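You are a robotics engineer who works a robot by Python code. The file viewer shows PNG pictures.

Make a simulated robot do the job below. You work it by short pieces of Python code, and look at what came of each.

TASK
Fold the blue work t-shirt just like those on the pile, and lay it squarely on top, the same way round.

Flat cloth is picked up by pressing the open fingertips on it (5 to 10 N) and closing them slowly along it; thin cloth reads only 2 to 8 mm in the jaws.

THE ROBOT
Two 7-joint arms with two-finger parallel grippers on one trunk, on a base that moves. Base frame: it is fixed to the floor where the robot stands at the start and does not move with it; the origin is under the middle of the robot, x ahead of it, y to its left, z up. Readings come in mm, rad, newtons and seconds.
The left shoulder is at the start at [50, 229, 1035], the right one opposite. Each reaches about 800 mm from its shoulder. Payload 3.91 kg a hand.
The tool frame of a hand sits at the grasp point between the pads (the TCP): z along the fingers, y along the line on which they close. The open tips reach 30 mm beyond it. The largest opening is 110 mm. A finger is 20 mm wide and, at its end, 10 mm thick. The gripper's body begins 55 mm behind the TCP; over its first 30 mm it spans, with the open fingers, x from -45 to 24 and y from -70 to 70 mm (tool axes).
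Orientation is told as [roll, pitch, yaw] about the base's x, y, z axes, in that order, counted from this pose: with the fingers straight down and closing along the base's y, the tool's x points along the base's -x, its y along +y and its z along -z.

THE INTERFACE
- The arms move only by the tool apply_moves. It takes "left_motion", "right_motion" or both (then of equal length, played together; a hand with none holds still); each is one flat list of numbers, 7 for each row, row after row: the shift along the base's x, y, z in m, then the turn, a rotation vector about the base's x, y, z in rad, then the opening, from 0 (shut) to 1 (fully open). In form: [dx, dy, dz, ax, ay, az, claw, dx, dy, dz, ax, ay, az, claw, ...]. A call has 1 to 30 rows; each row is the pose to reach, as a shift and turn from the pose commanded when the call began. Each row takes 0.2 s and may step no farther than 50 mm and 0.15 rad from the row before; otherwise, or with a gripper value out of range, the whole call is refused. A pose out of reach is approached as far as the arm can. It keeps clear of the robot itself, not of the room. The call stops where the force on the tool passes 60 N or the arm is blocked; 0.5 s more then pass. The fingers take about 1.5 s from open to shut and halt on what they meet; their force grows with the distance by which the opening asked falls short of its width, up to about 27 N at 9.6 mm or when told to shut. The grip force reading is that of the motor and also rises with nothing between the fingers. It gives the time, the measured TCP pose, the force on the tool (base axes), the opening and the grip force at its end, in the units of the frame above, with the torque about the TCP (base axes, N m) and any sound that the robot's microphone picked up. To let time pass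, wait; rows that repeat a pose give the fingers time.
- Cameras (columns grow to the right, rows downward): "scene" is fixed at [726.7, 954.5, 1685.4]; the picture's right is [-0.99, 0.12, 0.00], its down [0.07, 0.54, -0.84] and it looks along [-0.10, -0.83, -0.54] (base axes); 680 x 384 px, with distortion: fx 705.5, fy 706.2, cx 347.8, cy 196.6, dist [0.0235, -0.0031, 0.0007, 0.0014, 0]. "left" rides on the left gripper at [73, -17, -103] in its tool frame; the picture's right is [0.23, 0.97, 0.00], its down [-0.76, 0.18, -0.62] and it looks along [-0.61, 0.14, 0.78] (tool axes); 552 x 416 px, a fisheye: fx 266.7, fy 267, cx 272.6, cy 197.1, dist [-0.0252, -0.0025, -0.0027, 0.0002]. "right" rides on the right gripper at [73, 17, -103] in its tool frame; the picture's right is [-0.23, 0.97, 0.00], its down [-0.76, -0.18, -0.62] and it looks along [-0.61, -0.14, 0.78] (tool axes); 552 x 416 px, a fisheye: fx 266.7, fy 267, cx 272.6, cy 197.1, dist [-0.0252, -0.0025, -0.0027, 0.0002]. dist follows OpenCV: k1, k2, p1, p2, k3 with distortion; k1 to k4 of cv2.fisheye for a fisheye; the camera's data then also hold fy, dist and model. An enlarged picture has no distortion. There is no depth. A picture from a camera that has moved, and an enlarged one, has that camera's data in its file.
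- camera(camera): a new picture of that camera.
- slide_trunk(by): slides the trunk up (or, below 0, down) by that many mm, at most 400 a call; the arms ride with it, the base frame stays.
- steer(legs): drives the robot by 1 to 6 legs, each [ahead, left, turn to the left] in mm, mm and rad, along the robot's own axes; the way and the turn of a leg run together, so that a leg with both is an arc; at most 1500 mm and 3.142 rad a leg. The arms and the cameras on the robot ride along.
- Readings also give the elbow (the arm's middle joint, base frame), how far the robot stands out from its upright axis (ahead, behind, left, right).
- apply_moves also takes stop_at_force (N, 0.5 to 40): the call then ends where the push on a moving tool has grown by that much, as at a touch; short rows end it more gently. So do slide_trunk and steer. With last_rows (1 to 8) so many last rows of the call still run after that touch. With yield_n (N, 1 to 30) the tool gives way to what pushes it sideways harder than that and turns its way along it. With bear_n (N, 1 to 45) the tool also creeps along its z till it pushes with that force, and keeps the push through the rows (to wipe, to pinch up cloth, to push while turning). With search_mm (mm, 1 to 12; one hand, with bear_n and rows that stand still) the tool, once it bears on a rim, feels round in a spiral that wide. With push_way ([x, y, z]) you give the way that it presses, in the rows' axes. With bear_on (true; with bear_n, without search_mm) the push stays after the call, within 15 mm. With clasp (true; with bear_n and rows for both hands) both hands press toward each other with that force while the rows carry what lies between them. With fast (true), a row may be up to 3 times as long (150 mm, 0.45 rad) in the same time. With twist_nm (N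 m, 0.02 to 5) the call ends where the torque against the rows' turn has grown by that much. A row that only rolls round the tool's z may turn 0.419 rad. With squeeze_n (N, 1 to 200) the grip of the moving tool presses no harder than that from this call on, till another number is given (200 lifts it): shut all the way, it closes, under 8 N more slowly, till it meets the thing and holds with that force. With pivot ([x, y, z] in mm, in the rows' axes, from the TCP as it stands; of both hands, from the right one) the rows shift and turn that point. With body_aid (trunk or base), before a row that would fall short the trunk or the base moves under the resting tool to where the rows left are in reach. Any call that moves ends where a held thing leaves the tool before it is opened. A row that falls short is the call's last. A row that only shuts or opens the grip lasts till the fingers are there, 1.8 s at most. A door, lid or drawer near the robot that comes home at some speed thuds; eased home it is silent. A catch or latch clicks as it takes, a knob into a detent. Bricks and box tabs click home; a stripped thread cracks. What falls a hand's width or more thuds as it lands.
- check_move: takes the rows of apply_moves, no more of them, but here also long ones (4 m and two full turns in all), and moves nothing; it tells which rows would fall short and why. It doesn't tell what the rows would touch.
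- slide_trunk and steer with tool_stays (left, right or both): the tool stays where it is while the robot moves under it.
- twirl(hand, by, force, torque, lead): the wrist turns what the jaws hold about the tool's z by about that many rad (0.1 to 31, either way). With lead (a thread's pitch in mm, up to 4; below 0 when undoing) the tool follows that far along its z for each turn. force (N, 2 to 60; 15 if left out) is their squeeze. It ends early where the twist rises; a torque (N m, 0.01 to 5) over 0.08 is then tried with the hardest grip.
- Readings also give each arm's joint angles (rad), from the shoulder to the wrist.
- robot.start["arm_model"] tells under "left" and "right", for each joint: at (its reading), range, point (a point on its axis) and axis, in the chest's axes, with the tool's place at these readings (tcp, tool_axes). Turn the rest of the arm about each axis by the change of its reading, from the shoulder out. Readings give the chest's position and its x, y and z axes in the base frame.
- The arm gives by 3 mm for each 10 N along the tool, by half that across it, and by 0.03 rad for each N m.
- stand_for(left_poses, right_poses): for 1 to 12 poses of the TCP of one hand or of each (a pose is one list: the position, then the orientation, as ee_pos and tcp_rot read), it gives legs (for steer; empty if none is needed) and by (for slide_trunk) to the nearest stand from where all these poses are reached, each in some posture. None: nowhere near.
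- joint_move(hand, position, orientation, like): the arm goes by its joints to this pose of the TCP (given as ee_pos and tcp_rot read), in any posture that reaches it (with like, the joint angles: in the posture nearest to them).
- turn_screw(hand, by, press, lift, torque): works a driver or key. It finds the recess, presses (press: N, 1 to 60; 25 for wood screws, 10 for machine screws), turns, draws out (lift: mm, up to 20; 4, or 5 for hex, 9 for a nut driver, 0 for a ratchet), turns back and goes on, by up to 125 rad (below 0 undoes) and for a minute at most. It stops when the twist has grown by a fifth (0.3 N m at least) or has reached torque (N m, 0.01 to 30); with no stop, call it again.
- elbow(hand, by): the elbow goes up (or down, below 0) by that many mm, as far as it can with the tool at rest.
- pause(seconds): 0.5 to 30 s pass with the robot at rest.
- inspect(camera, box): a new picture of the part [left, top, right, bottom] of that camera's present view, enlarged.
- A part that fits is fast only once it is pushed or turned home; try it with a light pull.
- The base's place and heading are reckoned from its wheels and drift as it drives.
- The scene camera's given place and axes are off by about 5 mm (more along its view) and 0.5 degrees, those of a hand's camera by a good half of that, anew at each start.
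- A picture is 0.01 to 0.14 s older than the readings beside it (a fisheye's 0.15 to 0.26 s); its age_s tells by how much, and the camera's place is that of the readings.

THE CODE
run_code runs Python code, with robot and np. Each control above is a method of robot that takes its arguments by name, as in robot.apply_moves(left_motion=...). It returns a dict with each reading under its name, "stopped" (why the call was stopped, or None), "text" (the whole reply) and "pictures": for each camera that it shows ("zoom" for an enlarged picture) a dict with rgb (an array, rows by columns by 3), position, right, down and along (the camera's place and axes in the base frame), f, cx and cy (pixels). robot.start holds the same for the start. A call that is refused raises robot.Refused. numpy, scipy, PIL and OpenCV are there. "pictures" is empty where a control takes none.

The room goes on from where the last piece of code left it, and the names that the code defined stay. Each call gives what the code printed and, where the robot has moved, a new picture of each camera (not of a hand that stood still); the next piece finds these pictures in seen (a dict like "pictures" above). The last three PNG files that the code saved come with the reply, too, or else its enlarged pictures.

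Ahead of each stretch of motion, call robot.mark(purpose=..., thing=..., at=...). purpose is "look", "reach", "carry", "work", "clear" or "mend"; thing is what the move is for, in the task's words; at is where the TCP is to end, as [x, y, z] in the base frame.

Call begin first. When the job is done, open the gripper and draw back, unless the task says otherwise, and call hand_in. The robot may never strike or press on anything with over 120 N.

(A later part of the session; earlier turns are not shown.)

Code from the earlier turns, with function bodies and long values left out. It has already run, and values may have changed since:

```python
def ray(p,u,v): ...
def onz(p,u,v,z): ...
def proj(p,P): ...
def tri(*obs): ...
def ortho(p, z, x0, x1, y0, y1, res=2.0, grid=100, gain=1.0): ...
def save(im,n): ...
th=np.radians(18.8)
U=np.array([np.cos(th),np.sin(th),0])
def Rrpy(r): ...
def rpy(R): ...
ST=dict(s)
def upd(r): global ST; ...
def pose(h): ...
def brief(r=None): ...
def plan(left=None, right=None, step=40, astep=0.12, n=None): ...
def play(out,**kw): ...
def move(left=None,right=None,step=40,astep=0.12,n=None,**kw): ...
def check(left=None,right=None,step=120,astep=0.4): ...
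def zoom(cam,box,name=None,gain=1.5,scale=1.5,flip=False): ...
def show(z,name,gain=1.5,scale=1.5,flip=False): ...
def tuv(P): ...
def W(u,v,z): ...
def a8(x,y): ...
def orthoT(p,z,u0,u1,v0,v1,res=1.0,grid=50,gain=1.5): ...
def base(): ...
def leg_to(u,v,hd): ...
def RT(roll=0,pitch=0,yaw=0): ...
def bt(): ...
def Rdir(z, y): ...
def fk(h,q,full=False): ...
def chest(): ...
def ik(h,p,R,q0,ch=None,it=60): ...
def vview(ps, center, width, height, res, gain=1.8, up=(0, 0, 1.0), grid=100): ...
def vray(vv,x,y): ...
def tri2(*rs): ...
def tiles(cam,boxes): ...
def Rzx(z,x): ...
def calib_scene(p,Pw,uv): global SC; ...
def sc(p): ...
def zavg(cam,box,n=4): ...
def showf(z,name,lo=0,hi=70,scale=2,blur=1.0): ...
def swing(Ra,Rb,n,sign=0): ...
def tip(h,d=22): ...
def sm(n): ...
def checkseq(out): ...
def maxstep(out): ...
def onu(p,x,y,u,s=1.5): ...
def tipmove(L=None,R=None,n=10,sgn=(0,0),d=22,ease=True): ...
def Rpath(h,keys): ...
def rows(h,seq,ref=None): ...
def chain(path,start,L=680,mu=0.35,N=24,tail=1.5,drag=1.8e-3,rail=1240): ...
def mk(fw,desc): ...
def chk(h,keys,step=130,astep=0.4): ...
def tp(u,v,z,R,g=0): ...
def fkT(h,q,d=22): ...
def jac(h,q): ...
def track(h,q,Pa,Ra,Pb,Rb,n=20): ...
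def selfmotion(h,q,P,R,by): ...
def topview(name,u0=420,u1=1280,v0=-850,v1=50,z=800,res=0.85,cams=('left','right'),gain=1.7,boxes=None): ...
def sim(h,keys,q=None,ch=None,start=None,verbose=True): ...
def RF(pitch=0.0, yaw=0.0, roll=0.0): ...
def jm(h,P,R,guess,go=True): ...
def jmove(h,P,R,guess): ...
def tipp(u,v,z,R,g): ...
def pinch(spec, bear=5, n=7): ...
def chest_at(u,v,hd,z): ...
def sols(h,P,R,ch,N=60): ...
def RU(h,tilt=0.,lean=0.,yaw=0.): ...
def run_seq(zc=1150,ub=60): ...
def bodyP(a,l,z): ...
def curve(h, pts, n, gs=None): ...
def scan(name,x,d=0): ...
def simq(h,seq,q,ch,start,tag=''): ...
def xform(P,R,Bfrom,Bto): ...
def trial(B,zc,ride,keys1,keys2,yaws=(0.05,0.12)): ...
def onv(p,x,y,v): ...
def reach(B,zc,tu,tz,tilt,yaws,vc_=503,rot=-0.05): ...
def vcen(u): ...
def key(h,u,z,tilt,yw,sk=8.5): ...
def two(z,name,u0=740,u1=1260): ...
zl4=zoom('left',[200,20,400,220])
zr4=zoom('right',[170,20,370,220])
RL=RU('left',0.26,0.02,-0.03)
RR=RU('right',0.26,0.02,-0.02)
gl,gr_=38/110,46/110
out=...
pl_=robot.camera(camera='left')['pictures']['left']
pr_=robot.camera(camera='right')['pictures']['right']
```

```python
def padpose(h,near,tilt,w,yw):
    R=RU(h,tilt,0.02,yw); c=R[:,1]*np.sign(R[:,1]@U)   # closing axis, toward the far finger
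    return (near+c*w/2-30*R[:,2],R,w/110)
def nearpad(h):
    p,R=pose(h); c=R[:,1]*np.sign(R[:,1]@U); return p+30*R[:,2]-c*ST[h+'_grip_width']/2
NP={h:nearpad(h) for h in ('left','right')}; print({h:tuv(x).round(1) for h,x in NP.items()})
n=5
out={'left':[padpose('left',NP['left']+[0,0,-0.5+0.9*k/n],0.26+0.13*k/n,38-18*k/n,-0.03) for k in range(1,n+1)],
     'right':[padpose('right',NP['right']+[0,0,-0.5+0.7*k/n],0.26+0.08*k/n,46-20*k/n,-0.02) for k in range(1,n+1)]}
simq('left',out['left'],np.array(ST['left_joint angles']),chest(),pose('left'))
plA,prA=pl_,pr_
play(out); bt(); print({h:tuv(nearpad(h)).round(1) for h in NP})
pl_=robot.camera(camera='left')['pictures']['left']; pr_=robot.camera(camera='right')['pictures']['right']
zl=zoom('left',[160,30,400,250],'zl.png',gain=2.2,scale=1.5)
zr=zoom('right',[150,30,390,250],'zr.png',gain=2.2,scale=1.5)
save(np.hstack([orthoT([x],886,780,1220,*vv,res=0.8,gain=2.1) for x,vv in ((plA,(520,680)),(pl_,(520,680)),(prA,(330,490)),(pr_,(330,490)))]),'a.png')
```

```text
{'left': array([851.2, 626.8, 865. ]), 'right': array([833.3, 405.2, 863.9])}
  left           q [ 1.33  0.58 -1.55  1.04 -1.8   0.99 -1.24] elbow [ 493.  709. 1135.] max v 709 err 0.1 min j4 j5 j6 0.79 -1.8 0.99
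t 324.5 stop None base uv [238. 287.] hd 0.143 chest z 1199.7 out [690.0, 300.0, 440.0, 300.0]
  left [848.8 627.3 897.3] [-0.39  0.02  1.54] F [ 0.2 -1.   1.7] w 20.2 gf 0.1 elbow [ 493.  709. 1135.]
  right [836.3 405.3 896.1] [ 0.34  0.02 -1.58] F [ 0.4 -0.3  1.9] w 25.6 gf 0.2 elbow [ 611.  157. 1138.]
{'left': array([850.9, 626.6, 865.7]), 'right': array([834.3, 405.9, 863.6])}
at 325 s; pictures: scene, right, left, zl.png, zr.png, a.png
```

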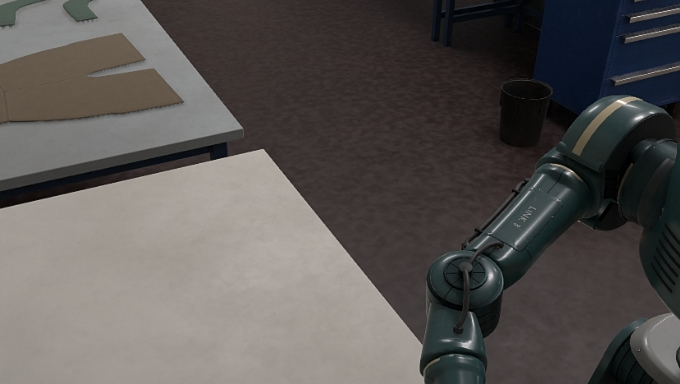

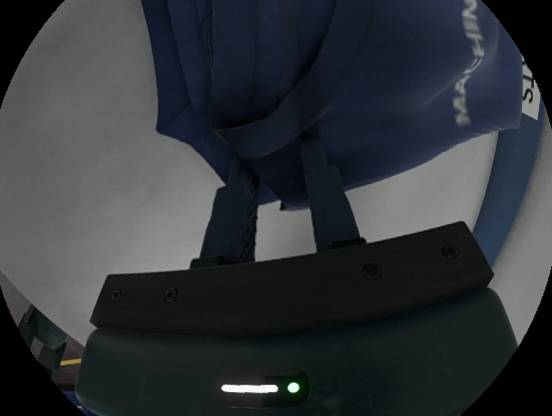

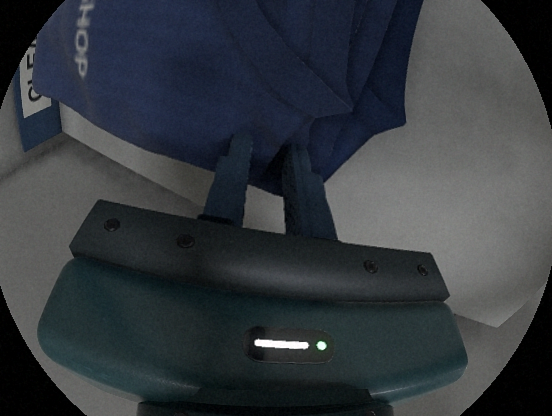

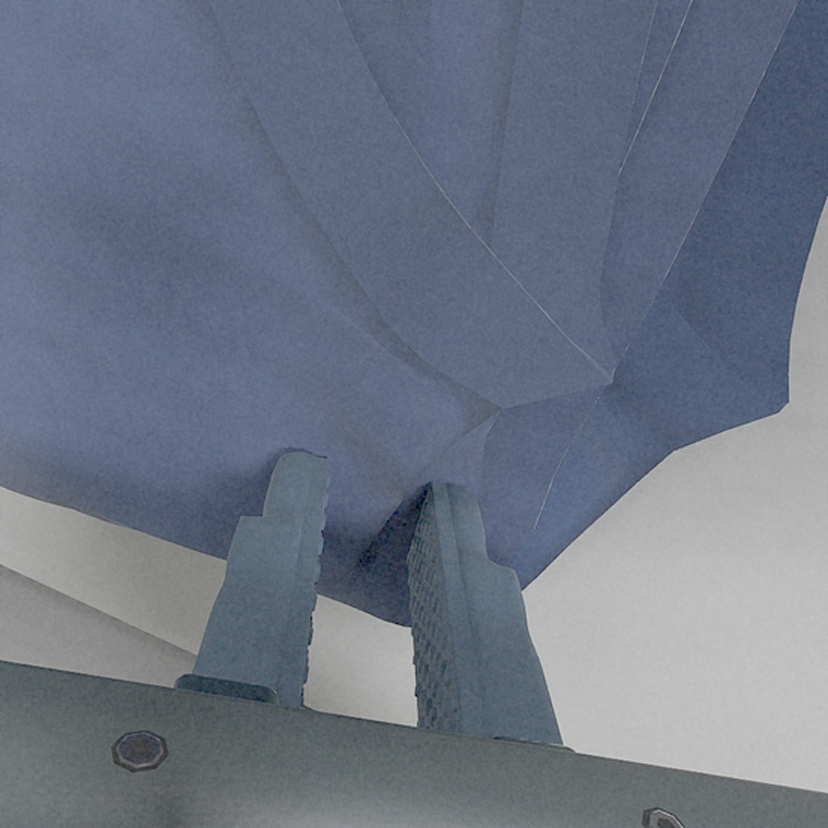

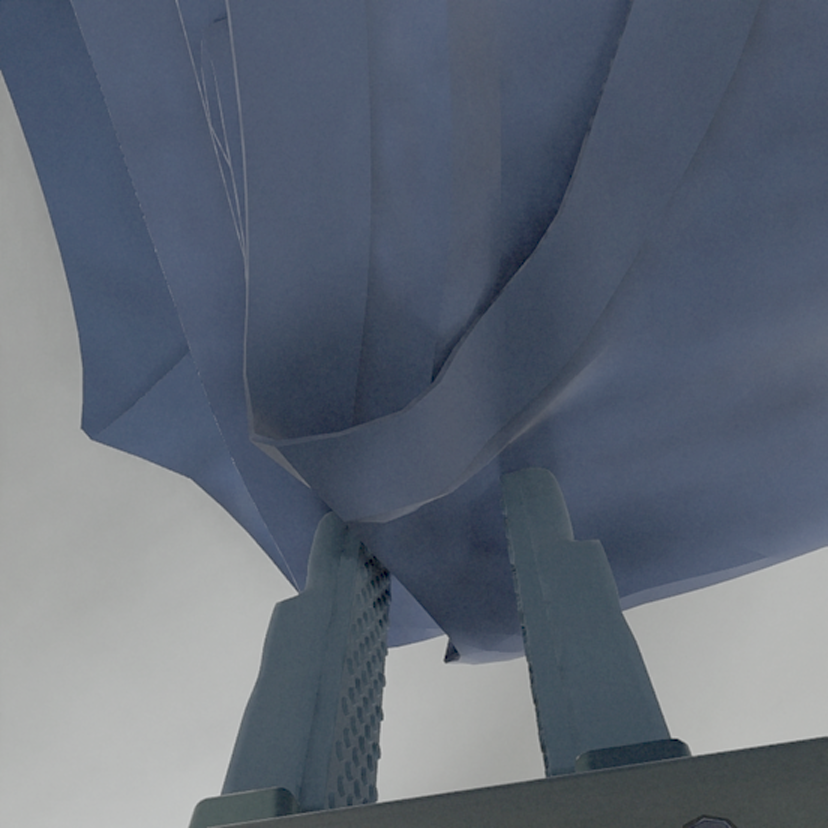

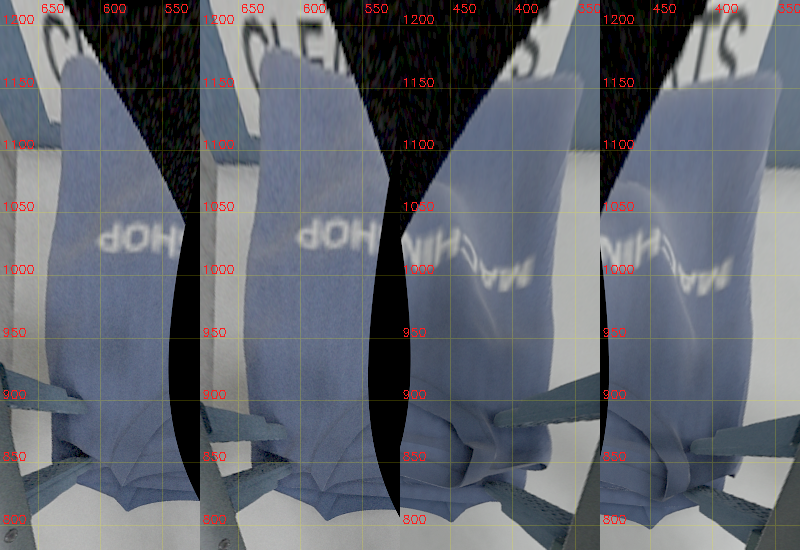

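```python
def span(h,un,zn,tilt,w,yw,v):
    return padpose(h,W(un,v,zn),tilt,w,yw)
out={}
for h,un0,w0,w1,t0,v,yw,z0,zs in (('left',851,20,37,0.39,626.5,-0.03,865.5,868),('right',834,26,34,0.34,405.5,-0.02,863.8,867)):
    tl=0.31;uf=un0+w1*np.cos(tl);seq=[]
    for k in (1,2,3): f=k/3; seq.append(span(h,un0,z0+(zs-z0)*f,t0+(tl-t0)*f,w0+(w1-w0)*f,yw,v))
    n=7
    for k in range(1,n+1):
        wc=w1*(1-k/n); w=max(wc,4); P_,R_,_=span(h,uf-w*np.cos(tl),zs+1.5*max(0,2*k/n-1),tl,w,yw,v); seq.append((P_,R_,wc/110))
    seq.append((seq[-1][0]+[0,0,0.6],seq[-1][1],0.0)); out[h]=seq
    simq(h,seq,np.array(ST[h+'_joint angles']),chest(),pose(h))
if checkseq(out):
    play(out); bt(); print(tuv(tip('left',30)).round(1),tuv(tip('right',30)).round(1))
    pl_=robot.camera(camera='left')['pictures']['left']; pr_=robot.camera(camera='right')['pictures']['right']
    zl=zoom('left',[160,30,400,250],'zl.png',gain=2.2,scale=1.5)
    zr=zoom('right',[150,30,390,250],'zr.png',gain=2.2,scale=1.5)
```

```text
left           q [ 1.35  0.41 -1.52  0.71 -1.7   1.08 -1.43] elbow [ 523.  663. 1136.] max v 706 err 0.2 min j4 j5 j6 0.71 -1.79 1.01
  right          q [ 1.37 -0.18 -1.65  0.58 -1.9   1.19 -0.57] elbow [ 602.  181. 1137.] max v 181 err 0.1 min j4 j5 j6 0.58 -1.95 1.19
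every row is in reach
t 332.0 stop None base uv [238. 287.] hd 0.143 chest z 1199.7 out [720.0, 300.0, 390.0, 300.0]
  left [874.7 627.4 899.2] [-0.31  0.01  1.54] F [-2.  -1.   1.9] w 7.1 gf 5.3 elbow [ 523.  664. 1135.]
  right [854.5 405.  899.5] [ 0.31  0.03 -1.59] F [-0.8  0.1  4.1] w 6.5 gf 15.4 elbow [ 604.  179. 1138.]
[884.  626.6 870.7] [863.8 405.6 871. ]
at 332 s; pictures: scene, right, left, zl.png, zr.png
```

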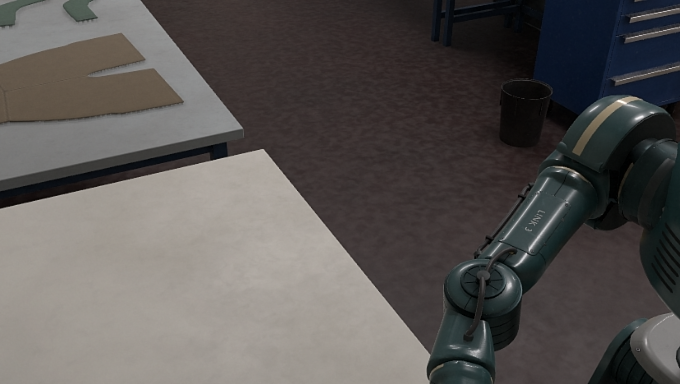

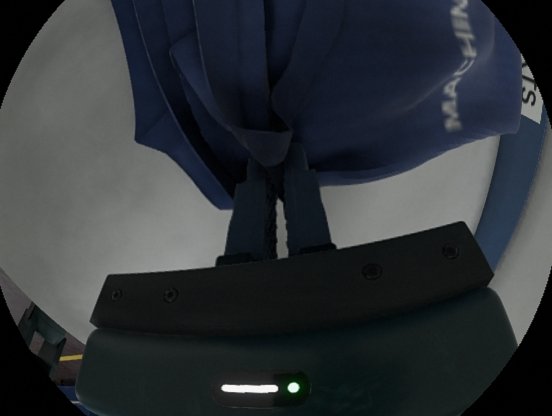

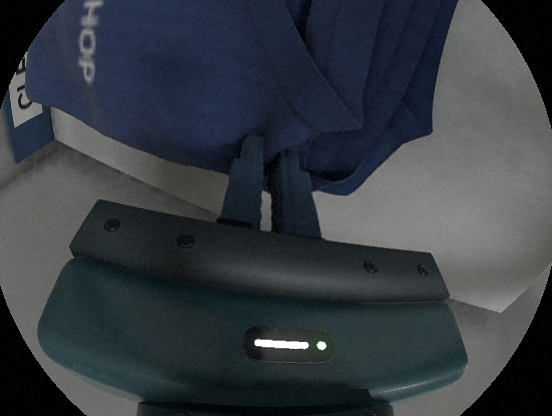

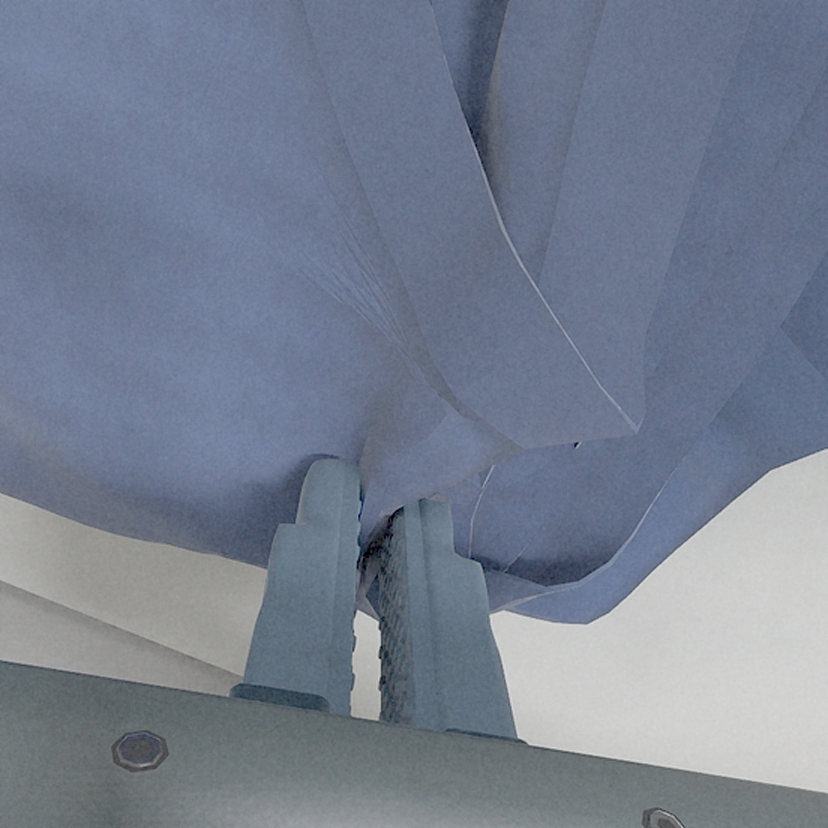

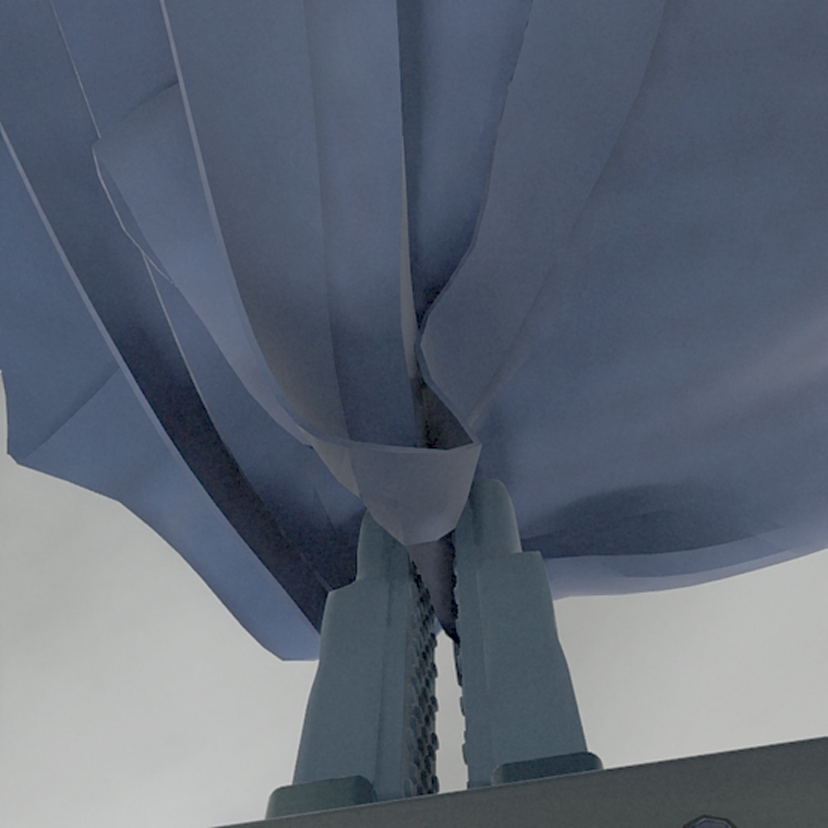

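```python
plA,prA=pl_,pr_
out={'left':curve('left',[(879,626,899,RU('left',0.3,0.02,-0.03))],4),'right':curve('right',[(862,404.5,899,RU('right',0.3,0.02,-0.02))],4)}
simq('left',out['left'],np.array(ST['left_joint angles']),chest(),pose('left'))
play(out); bt(); print(tuv(tip('left',30)).round(1),tuv(tip('right',30)).round(1))
pl_=robot.camera(camera='left')['pictures']['left']; pr_=robot.camera(camera='right')['pictures']['right']
zl=zoom('left',[170,20,430,260],'zl.png',gain=2.2,scale=1.5)
zr=zoom('right',[120,20,380,260],'zr.png',gain=2.2,scale=1.5)
two(866,'a.png',760,1000)
```

```text
left           q [ 1.39  0.45 -1.52  0.8  -1.7   1.14 -1.39] elbow [ 519.  674. 1150.] max v 674 err 0.0 min j4 j5 j6 0.73 -1.71 1.08
t 333.5 stop None base uv [238. 287.] hd 0.143 chest z 1199.7 out [720.0, 300.0, 400.0, 300.0]
  left [870.6 627.4 927. ] [-0.3   0.02  1.54] F [-0.1 -0.3 -0.7] w 6.5 gf 3.8 elbow [ 520.  676. 1149.]
  right [854.5 404.4 926. ] [ 0.3   0.02 -1.58] F [ 0.3  0.6 -0.1] w 5.2 gf 27.3 elbow [ 609.  173. 1152.]
[879.6 626.5 898.4] [863.4 404.8 897.3]
at 334 s; pictures: scene, right, left, zl.png, zr.png, a.png
```

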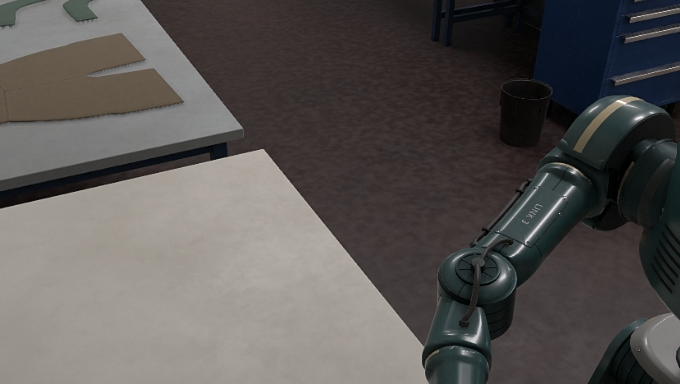

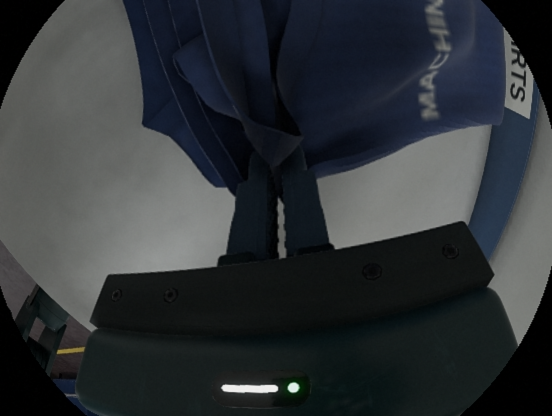

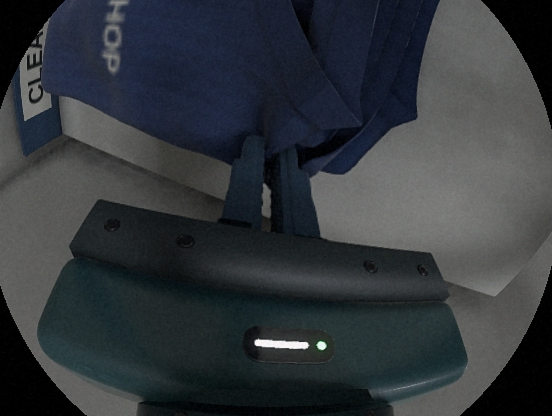

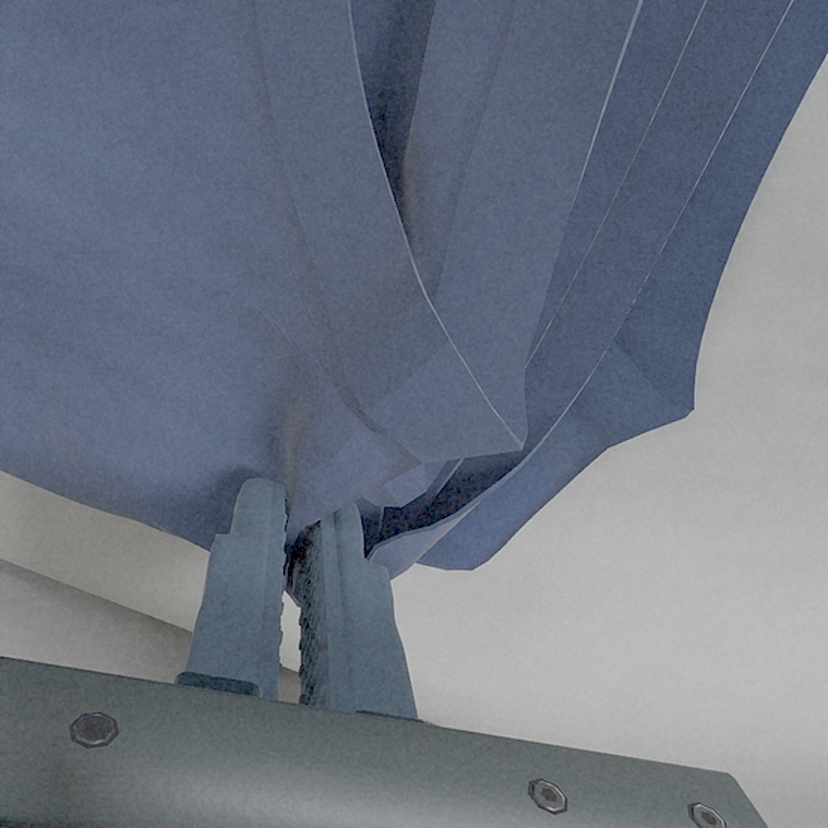

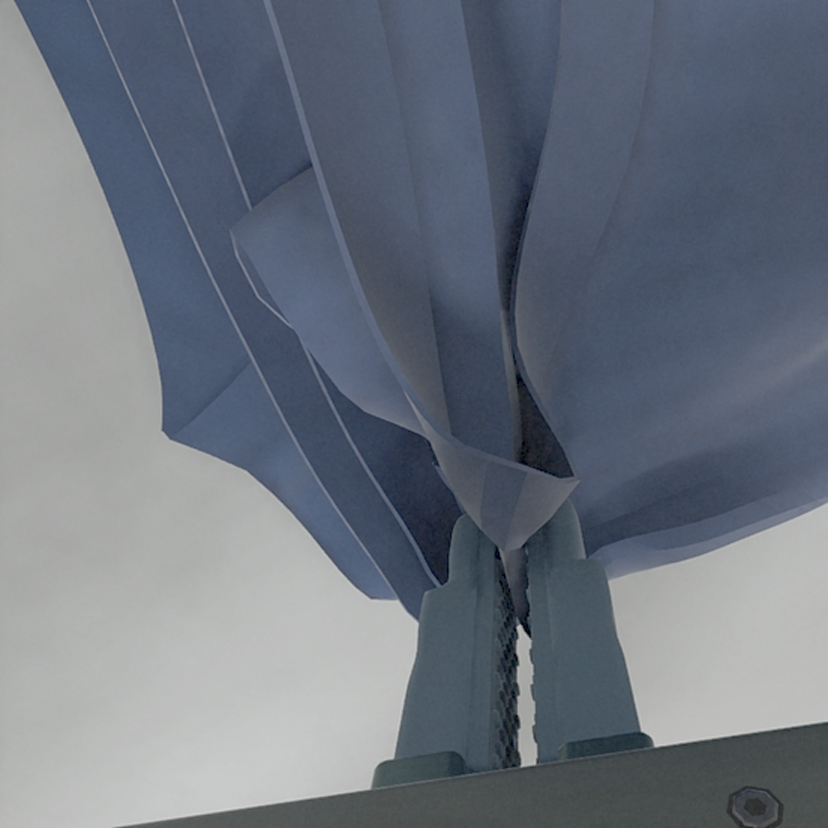

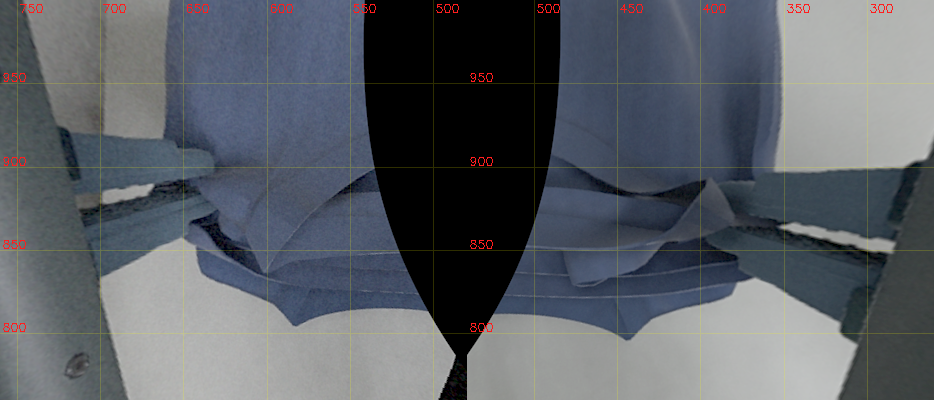

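```python
bu,bv=tuv(base()[0])[:2]
upd(robot.steer(legs=[leg_to(bu+22,bv-10,base()[1]-th)],tool_stays='both')); bt(); print(tuv(tip('left',30)).round(1),tuv(tip('right',30)).round(1))
c0,C0=chest(); b0,h0=base()
out={}
for h,uf,un1,v,yw in (('left',886,848,626.5,-0.03),('right',865,829,404,-0.02)):
    seq=curve(h,[(uf-2,v,874,RU(h,0.26,0.02,yw))],3); n=6
    for k in range(1,n+1):
        f=k/n;w=6+(uf-un1-6)*f;tl=0.26-0.12*f
        seq.append(span(h,uf-w*np.cos(tl),873-2*f,tl,w,yw,v))
    out[h]=seq; simq(h,seq,np.array(ST[h+'_joint angles']),chest(),pose(h))
ok=checkseq(out)
```

```text
t 335.0 stop None base uv [261. 276.] hd 0.141 chest z 1199.6 out [700.0, 300.0, 440.0, 300.0]
  left [870.8 626.8 926.7] [-0.29  0.02  1.54] F [-0.4 -0.4 -0.3] w 6.5 gf 3.8 elbow [ 525.  692. 1150.]
  right [854.2 403.5 925.9] [ 0.3   0.02 -1.58] F [ 0.4  0.7 -0.1] w 5.2 gf 26.8 elbow [ 634.  153. 1153.]
[879.4 625.9 898. ] [863.1 404.  897.2]
  left           q [ 1.37  0.44 -1.54  0.76 -1.66  1.26 -1.43] elbow [ 542.  663. 1143.] max v 690 err 0.1 min j4 j5 j6 0.76 -1.72 1.14
  right          q [ 1.37 -0.18 -1.6   0.6  -1.79  1.32 -0.6 ] elbow [ 624.  173. 1140.] max v 173 err 0.1 min j4 j5 j6 0.6 -1.89 1.25
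every row is in reach
at 335 s; pictures: scene
```

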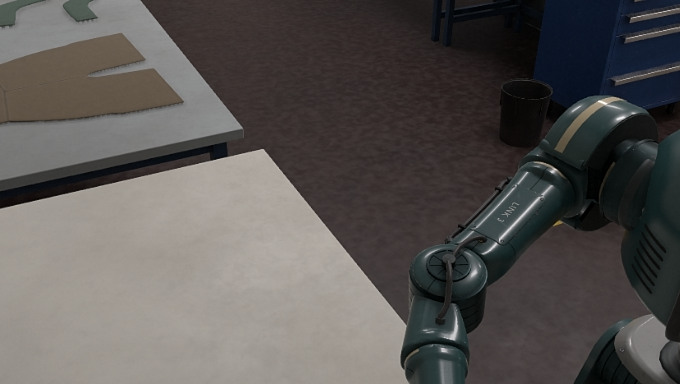

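```python
play(out); bt(); print({h:tuv(nearpad(h)).round(1) for h in NP})
pl_=robot.camera(camera='left')['pictures']['left']; pr_=robot.camera(camera='right')['pictures']['right']
zl=zoom('left',[160,30,400,250],'zl.png',gain=2.2,scale=1.5)
zr=zoom('right',[150,30,390,250],'zr.png',gain=2.2,scale=1.5)
save(np.hstack([orthoT([pl_,zl],876,780,940,540,690,res=0.3,grid=10,gain=2.1),orthoT([pr_,zr],876,780,940,335,485,res=0.3,grid=10,gain=2.1)]),'a.png')
```

```text
t 337.3 stop None base uv [261. 276.] hd 0.141 chest z 1199.6 out [700.0, 300.0, 400.0, 300.0]
  left [863.  626.1 903.7] [-0.14  0.02  1.54] F [-0.6 -0.2 -0.3] w 38.2 gf 0.2 elbow [ 542.  664. 1143.]
  right [843.1 402.6 902.9] [ 0.14  0.02 -1.59] F [0.4 0.4 0.1] w 35.7 gf 0.5 elbow [ 626.  171. 1140.]
{'left': array([848.3, 625.9, 871.3]), 'right': array([829.8, 403.5, 870.7])}
at 337 s; pictures: scene, right, left, zl.png, zr.png, a.png
```

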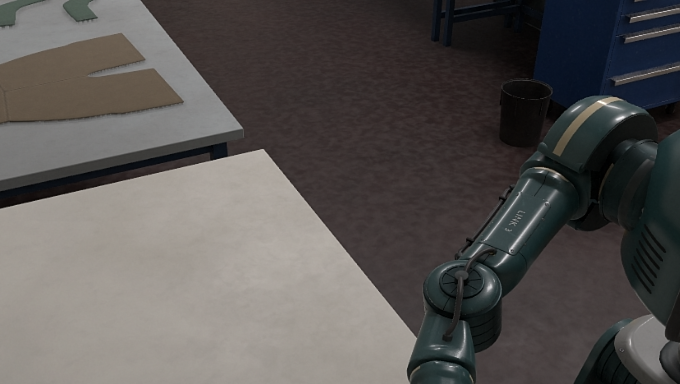

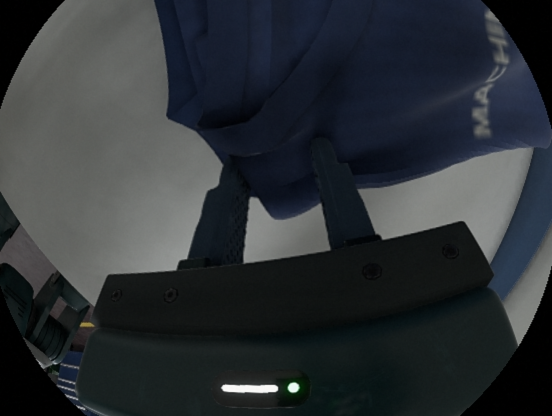

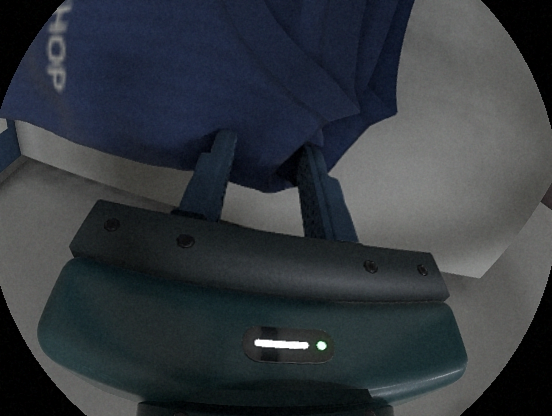

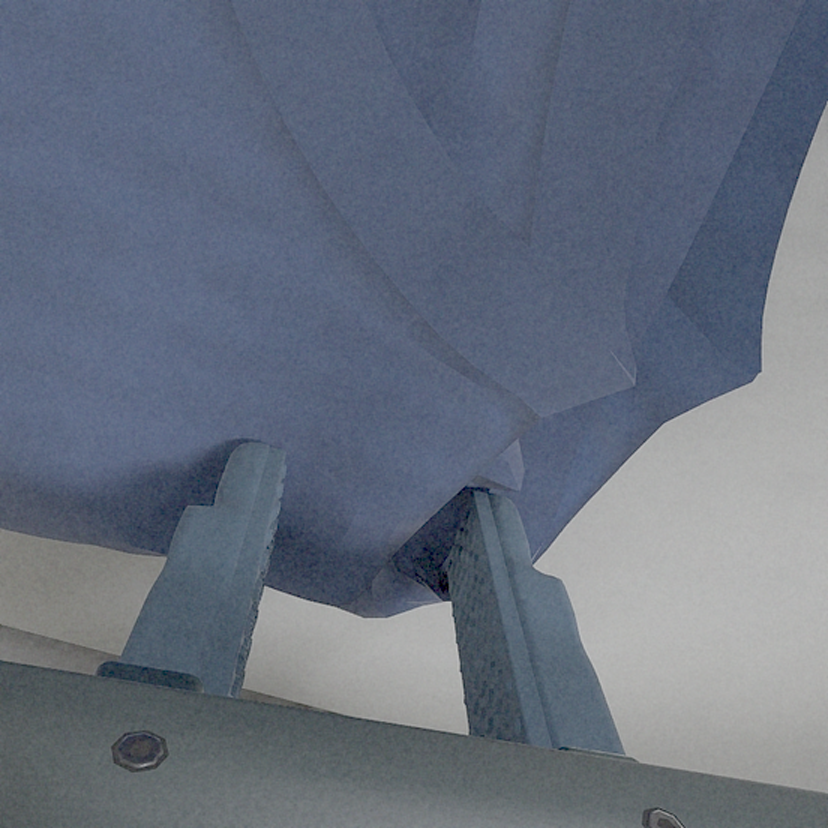

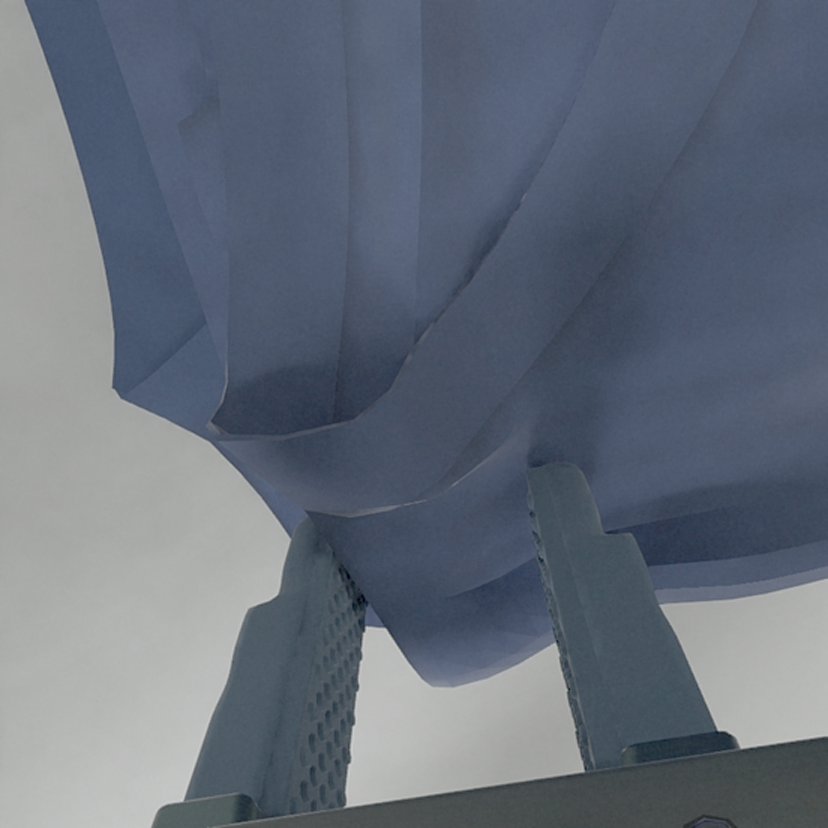

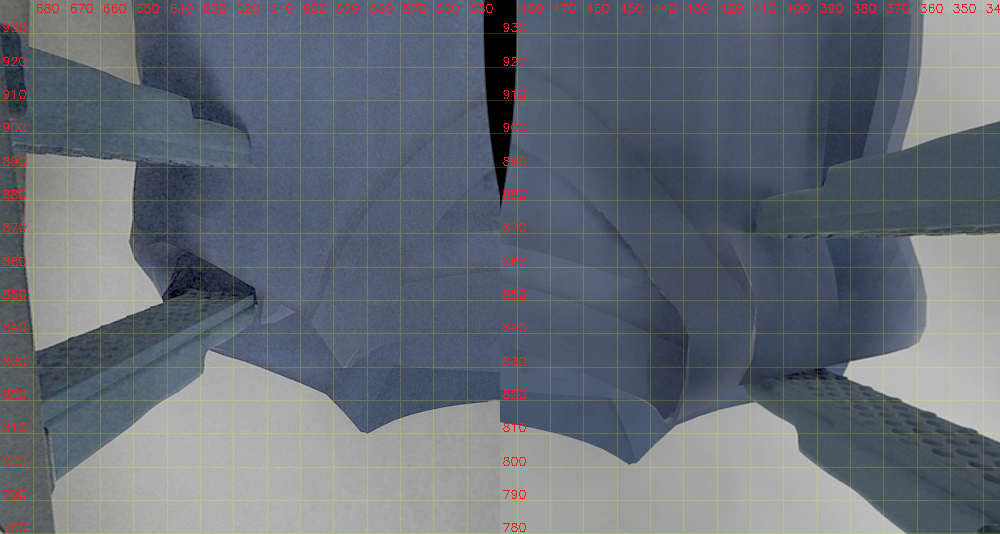

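```python
plA,prA=pl_,pr_
out={}
for h,un,zn,w0,w1,v,yw in (('left',848,864.6,38,23,626,-0.03),('right',829,864.0,36,24,403.5,-0.02)):
    seq=[span(h,un,871+(zn-871)*f,0.14-0.015*f,w0,yw,v) for f in (0.45,0.8,1)]
    n=5
    for k in range(1,n+1):
        w=w0+(w1-w0)*k/n; seq.append(span(h,un,zn+0.1*k,np.arcsin(4.6/w),w,yw,v))
    out[h]=seq; simq(h,seq,np.array(ST[h+'_joint angles']),chest(),pose(h))
play(out); bt(); print({h:tuv(nearpad(h)).round(1) for h in NP},tuv(ST['left_wrist_torque']).round(3),tuv(ST['right_wrist_torque']).round(3))
pl_=robot.camera(camera='left')['pictures']['left']; pr_=robot.camera(camera='right')['pictures']['right']
zl=zoom('left',[160,30,400,250],'zl.png',gain=2.2,scale=1.5)
zr=zoom('right',[150,30,390,250],'zr.png',gain=2.2,scale=1.5)
save(np.hstack([orthoT([x],886,780,1220,*vv,res=0.7,gain=2.1) for x,vv in ((plA,(520,680)),(pl_,(520,680)),(prA,(330,490)),(pr_,(330,490)))]),'a.png')
```

```text
left           q [ 1.35  0.54 -1.54  0.93 -1.7   1.19 -1.34] elbow [ 525.  687. 1139.] max v 687 err 0.1 min j4 j5 j6 0.72 -1.7 1.19
  right          q [ 1.37 -0.13 -1.63  0.75 -1.85  1.29 -0.48] elbow [ 630.  156. 1136.] max v 179 err 0.1 min j4 j5 j6 0.55 -1.85 1.29
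t 339.6 stop None base uv [261. 276.] hd 0.141 chest z 1199.6 out [680.0, 300.0, 430.0, 300.0]
  left [853.6 626.7 896.8] [-0.2   0.02  1.54] F [-0.6 -0.2  0.6] w 22.7 gf 0.0 elbow [ 526.  687. 1139.]
  right [835.3 403.3 896.4] [ 0.19  0.02 -1.59] F [ 1.3 -0.   1.3] w 22.5 gf 0.7 elbow [ 630.  158. 1137.]
{'left': array([848.5, 626.2, 865.1]), 'right': array([830. , 403.9, 864.8])} [ 0.047 -0.048  0.02 ] [-0.016 -0.016  0.   ]
at 340 s; pictures: scene, right, left, zl.png, zr.png, a.png
```

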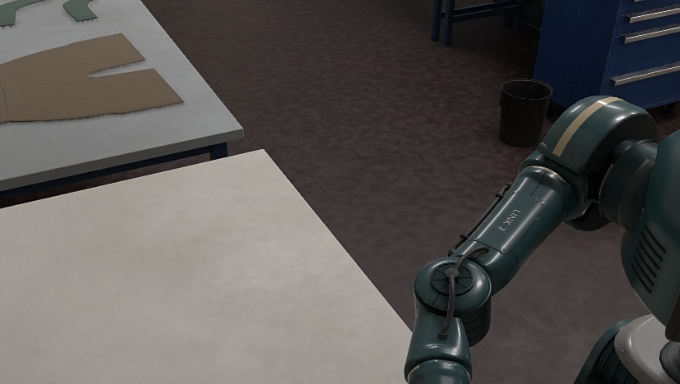

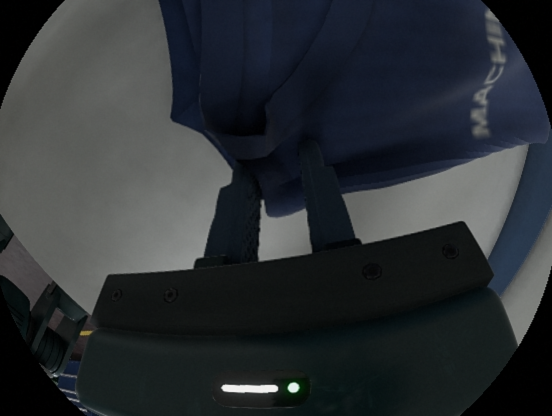

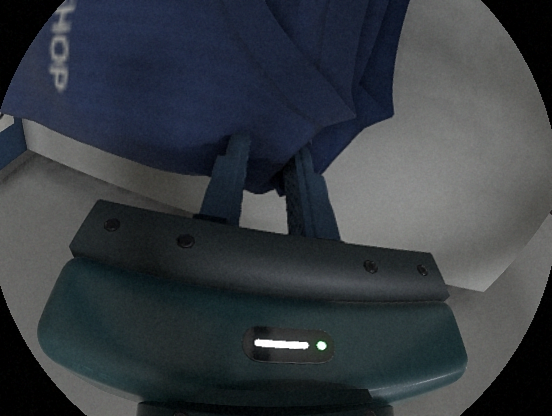

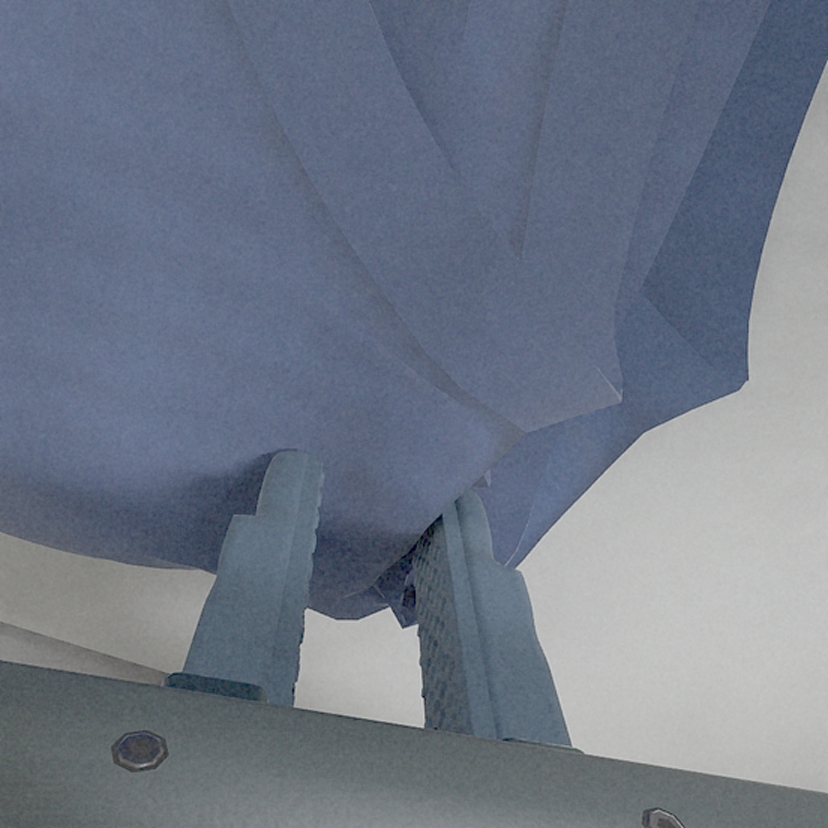

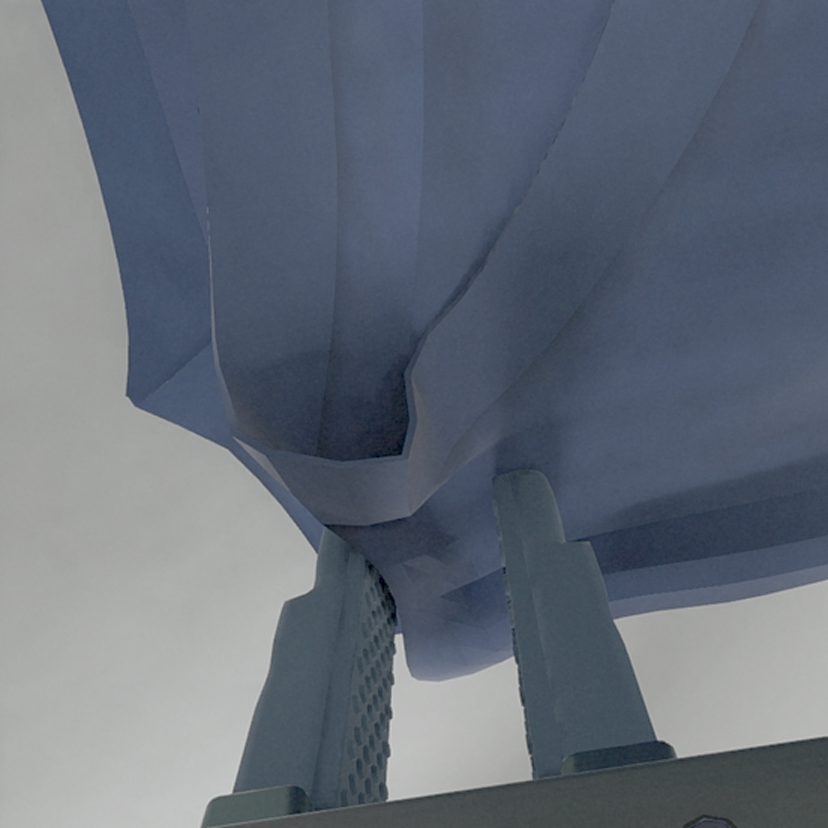

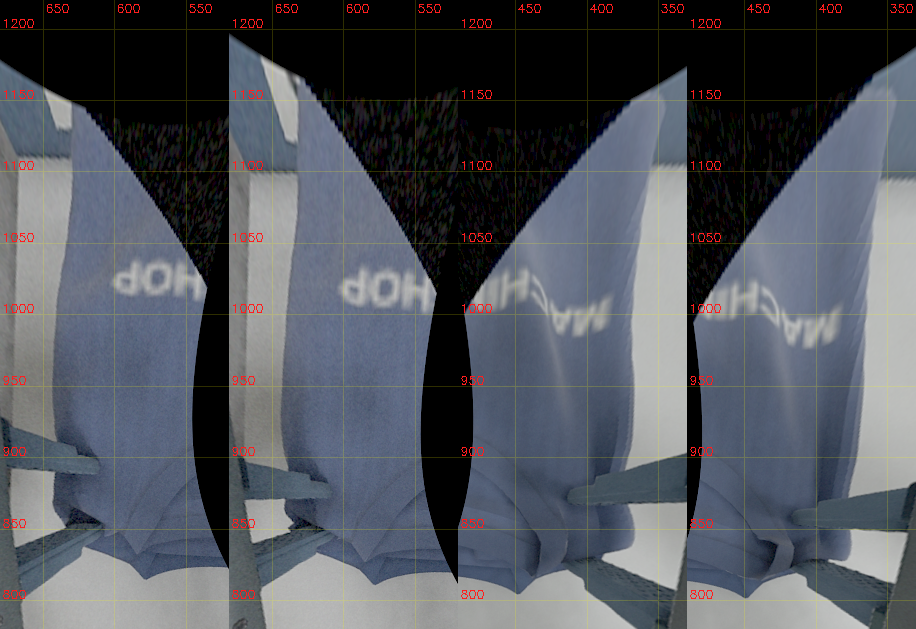

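```python
plA,prA=pl_,pr_
out={}
for h,un,zn,w0,v,yw in (('left',848,864.3,23,626,-0.03),('right',829,864.3,23,403.5,-0.02)):
    n=6;seq=[]
    for k in range(1,n+1):
        wc=w0*(1-k/n);w=max(wc,4);P_,R_,_=span(h,un,max(zn,867.8-w*0.2),0.2,w,yw,v);seq.append((P_+U*0.15*k*(wc<4),R_,wc/110))
    out[h]=seq; simq(h,seq,np.array(ST[h+'_joint angles']),chest(),pose(h))
play(out); bt(); print({h:tuv(nearpad(h)).round(1) for h in NP})
pl_=robot.camera(camera='left')['pictures']['left']; pr_=robot.camera(camera='right')['pictures']['right']
zl=zoom('left',[160,30,400,250],'zl.png',gain=2.2,scale=1.5)
zr=zoom('right',[150,30,390,250],'zr.png',gain=2.2,scale=1.5)
save(np.hstack([orthoT([x],886,780,1220,*vv,res=0.7,gain=2.1) for x,vv in ((plA,(520,680)),(pl_,(520,680)),(prA,(330,490)),(pr_,(330,490)))]),'a.png')
```

```text
left           q [ 1.35  0.57 -1.55  1.   -1.71  1.19 -1.31] elbow [ 519.  696. 1140.] max v 696 err 0.1 min j4 j5 j6 0.94 -1.71 1.19
  right          q [ 1.37 -0.1  -1.65  0.83 -1.86  1.29 -0.43] elbow [ 633.  148. 1137.] max v 156 err 0.1 min j4 j5 j6 0.76 -1.86 1.28
t 346.2 stop None base uv [261. 276.] hd 0.141 chest z 1199.6 out [680.0, 300.0, 440.0, 300.0]
  left [845.  626.7 897.5] [-0.2   0.01  1.54] F [ 0.8 -0.5  2.3] w 5.2 gf 6.4 elbow [ 520.  695. 1140.]
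  right [827.3 402.6 899. ] [ 0.2   0.02 -1.59] F [3.  0.1 3.7] w 2.9 gf 26.9 elbow [ 634.  148. 1138.]
{'left': array([848.3, 626.2, 867.6]), 'right': array([831.9, 403.2, 869.3])}
at 346 s; pictures: scene, right, left, zl.png, zr.png, a.png
```

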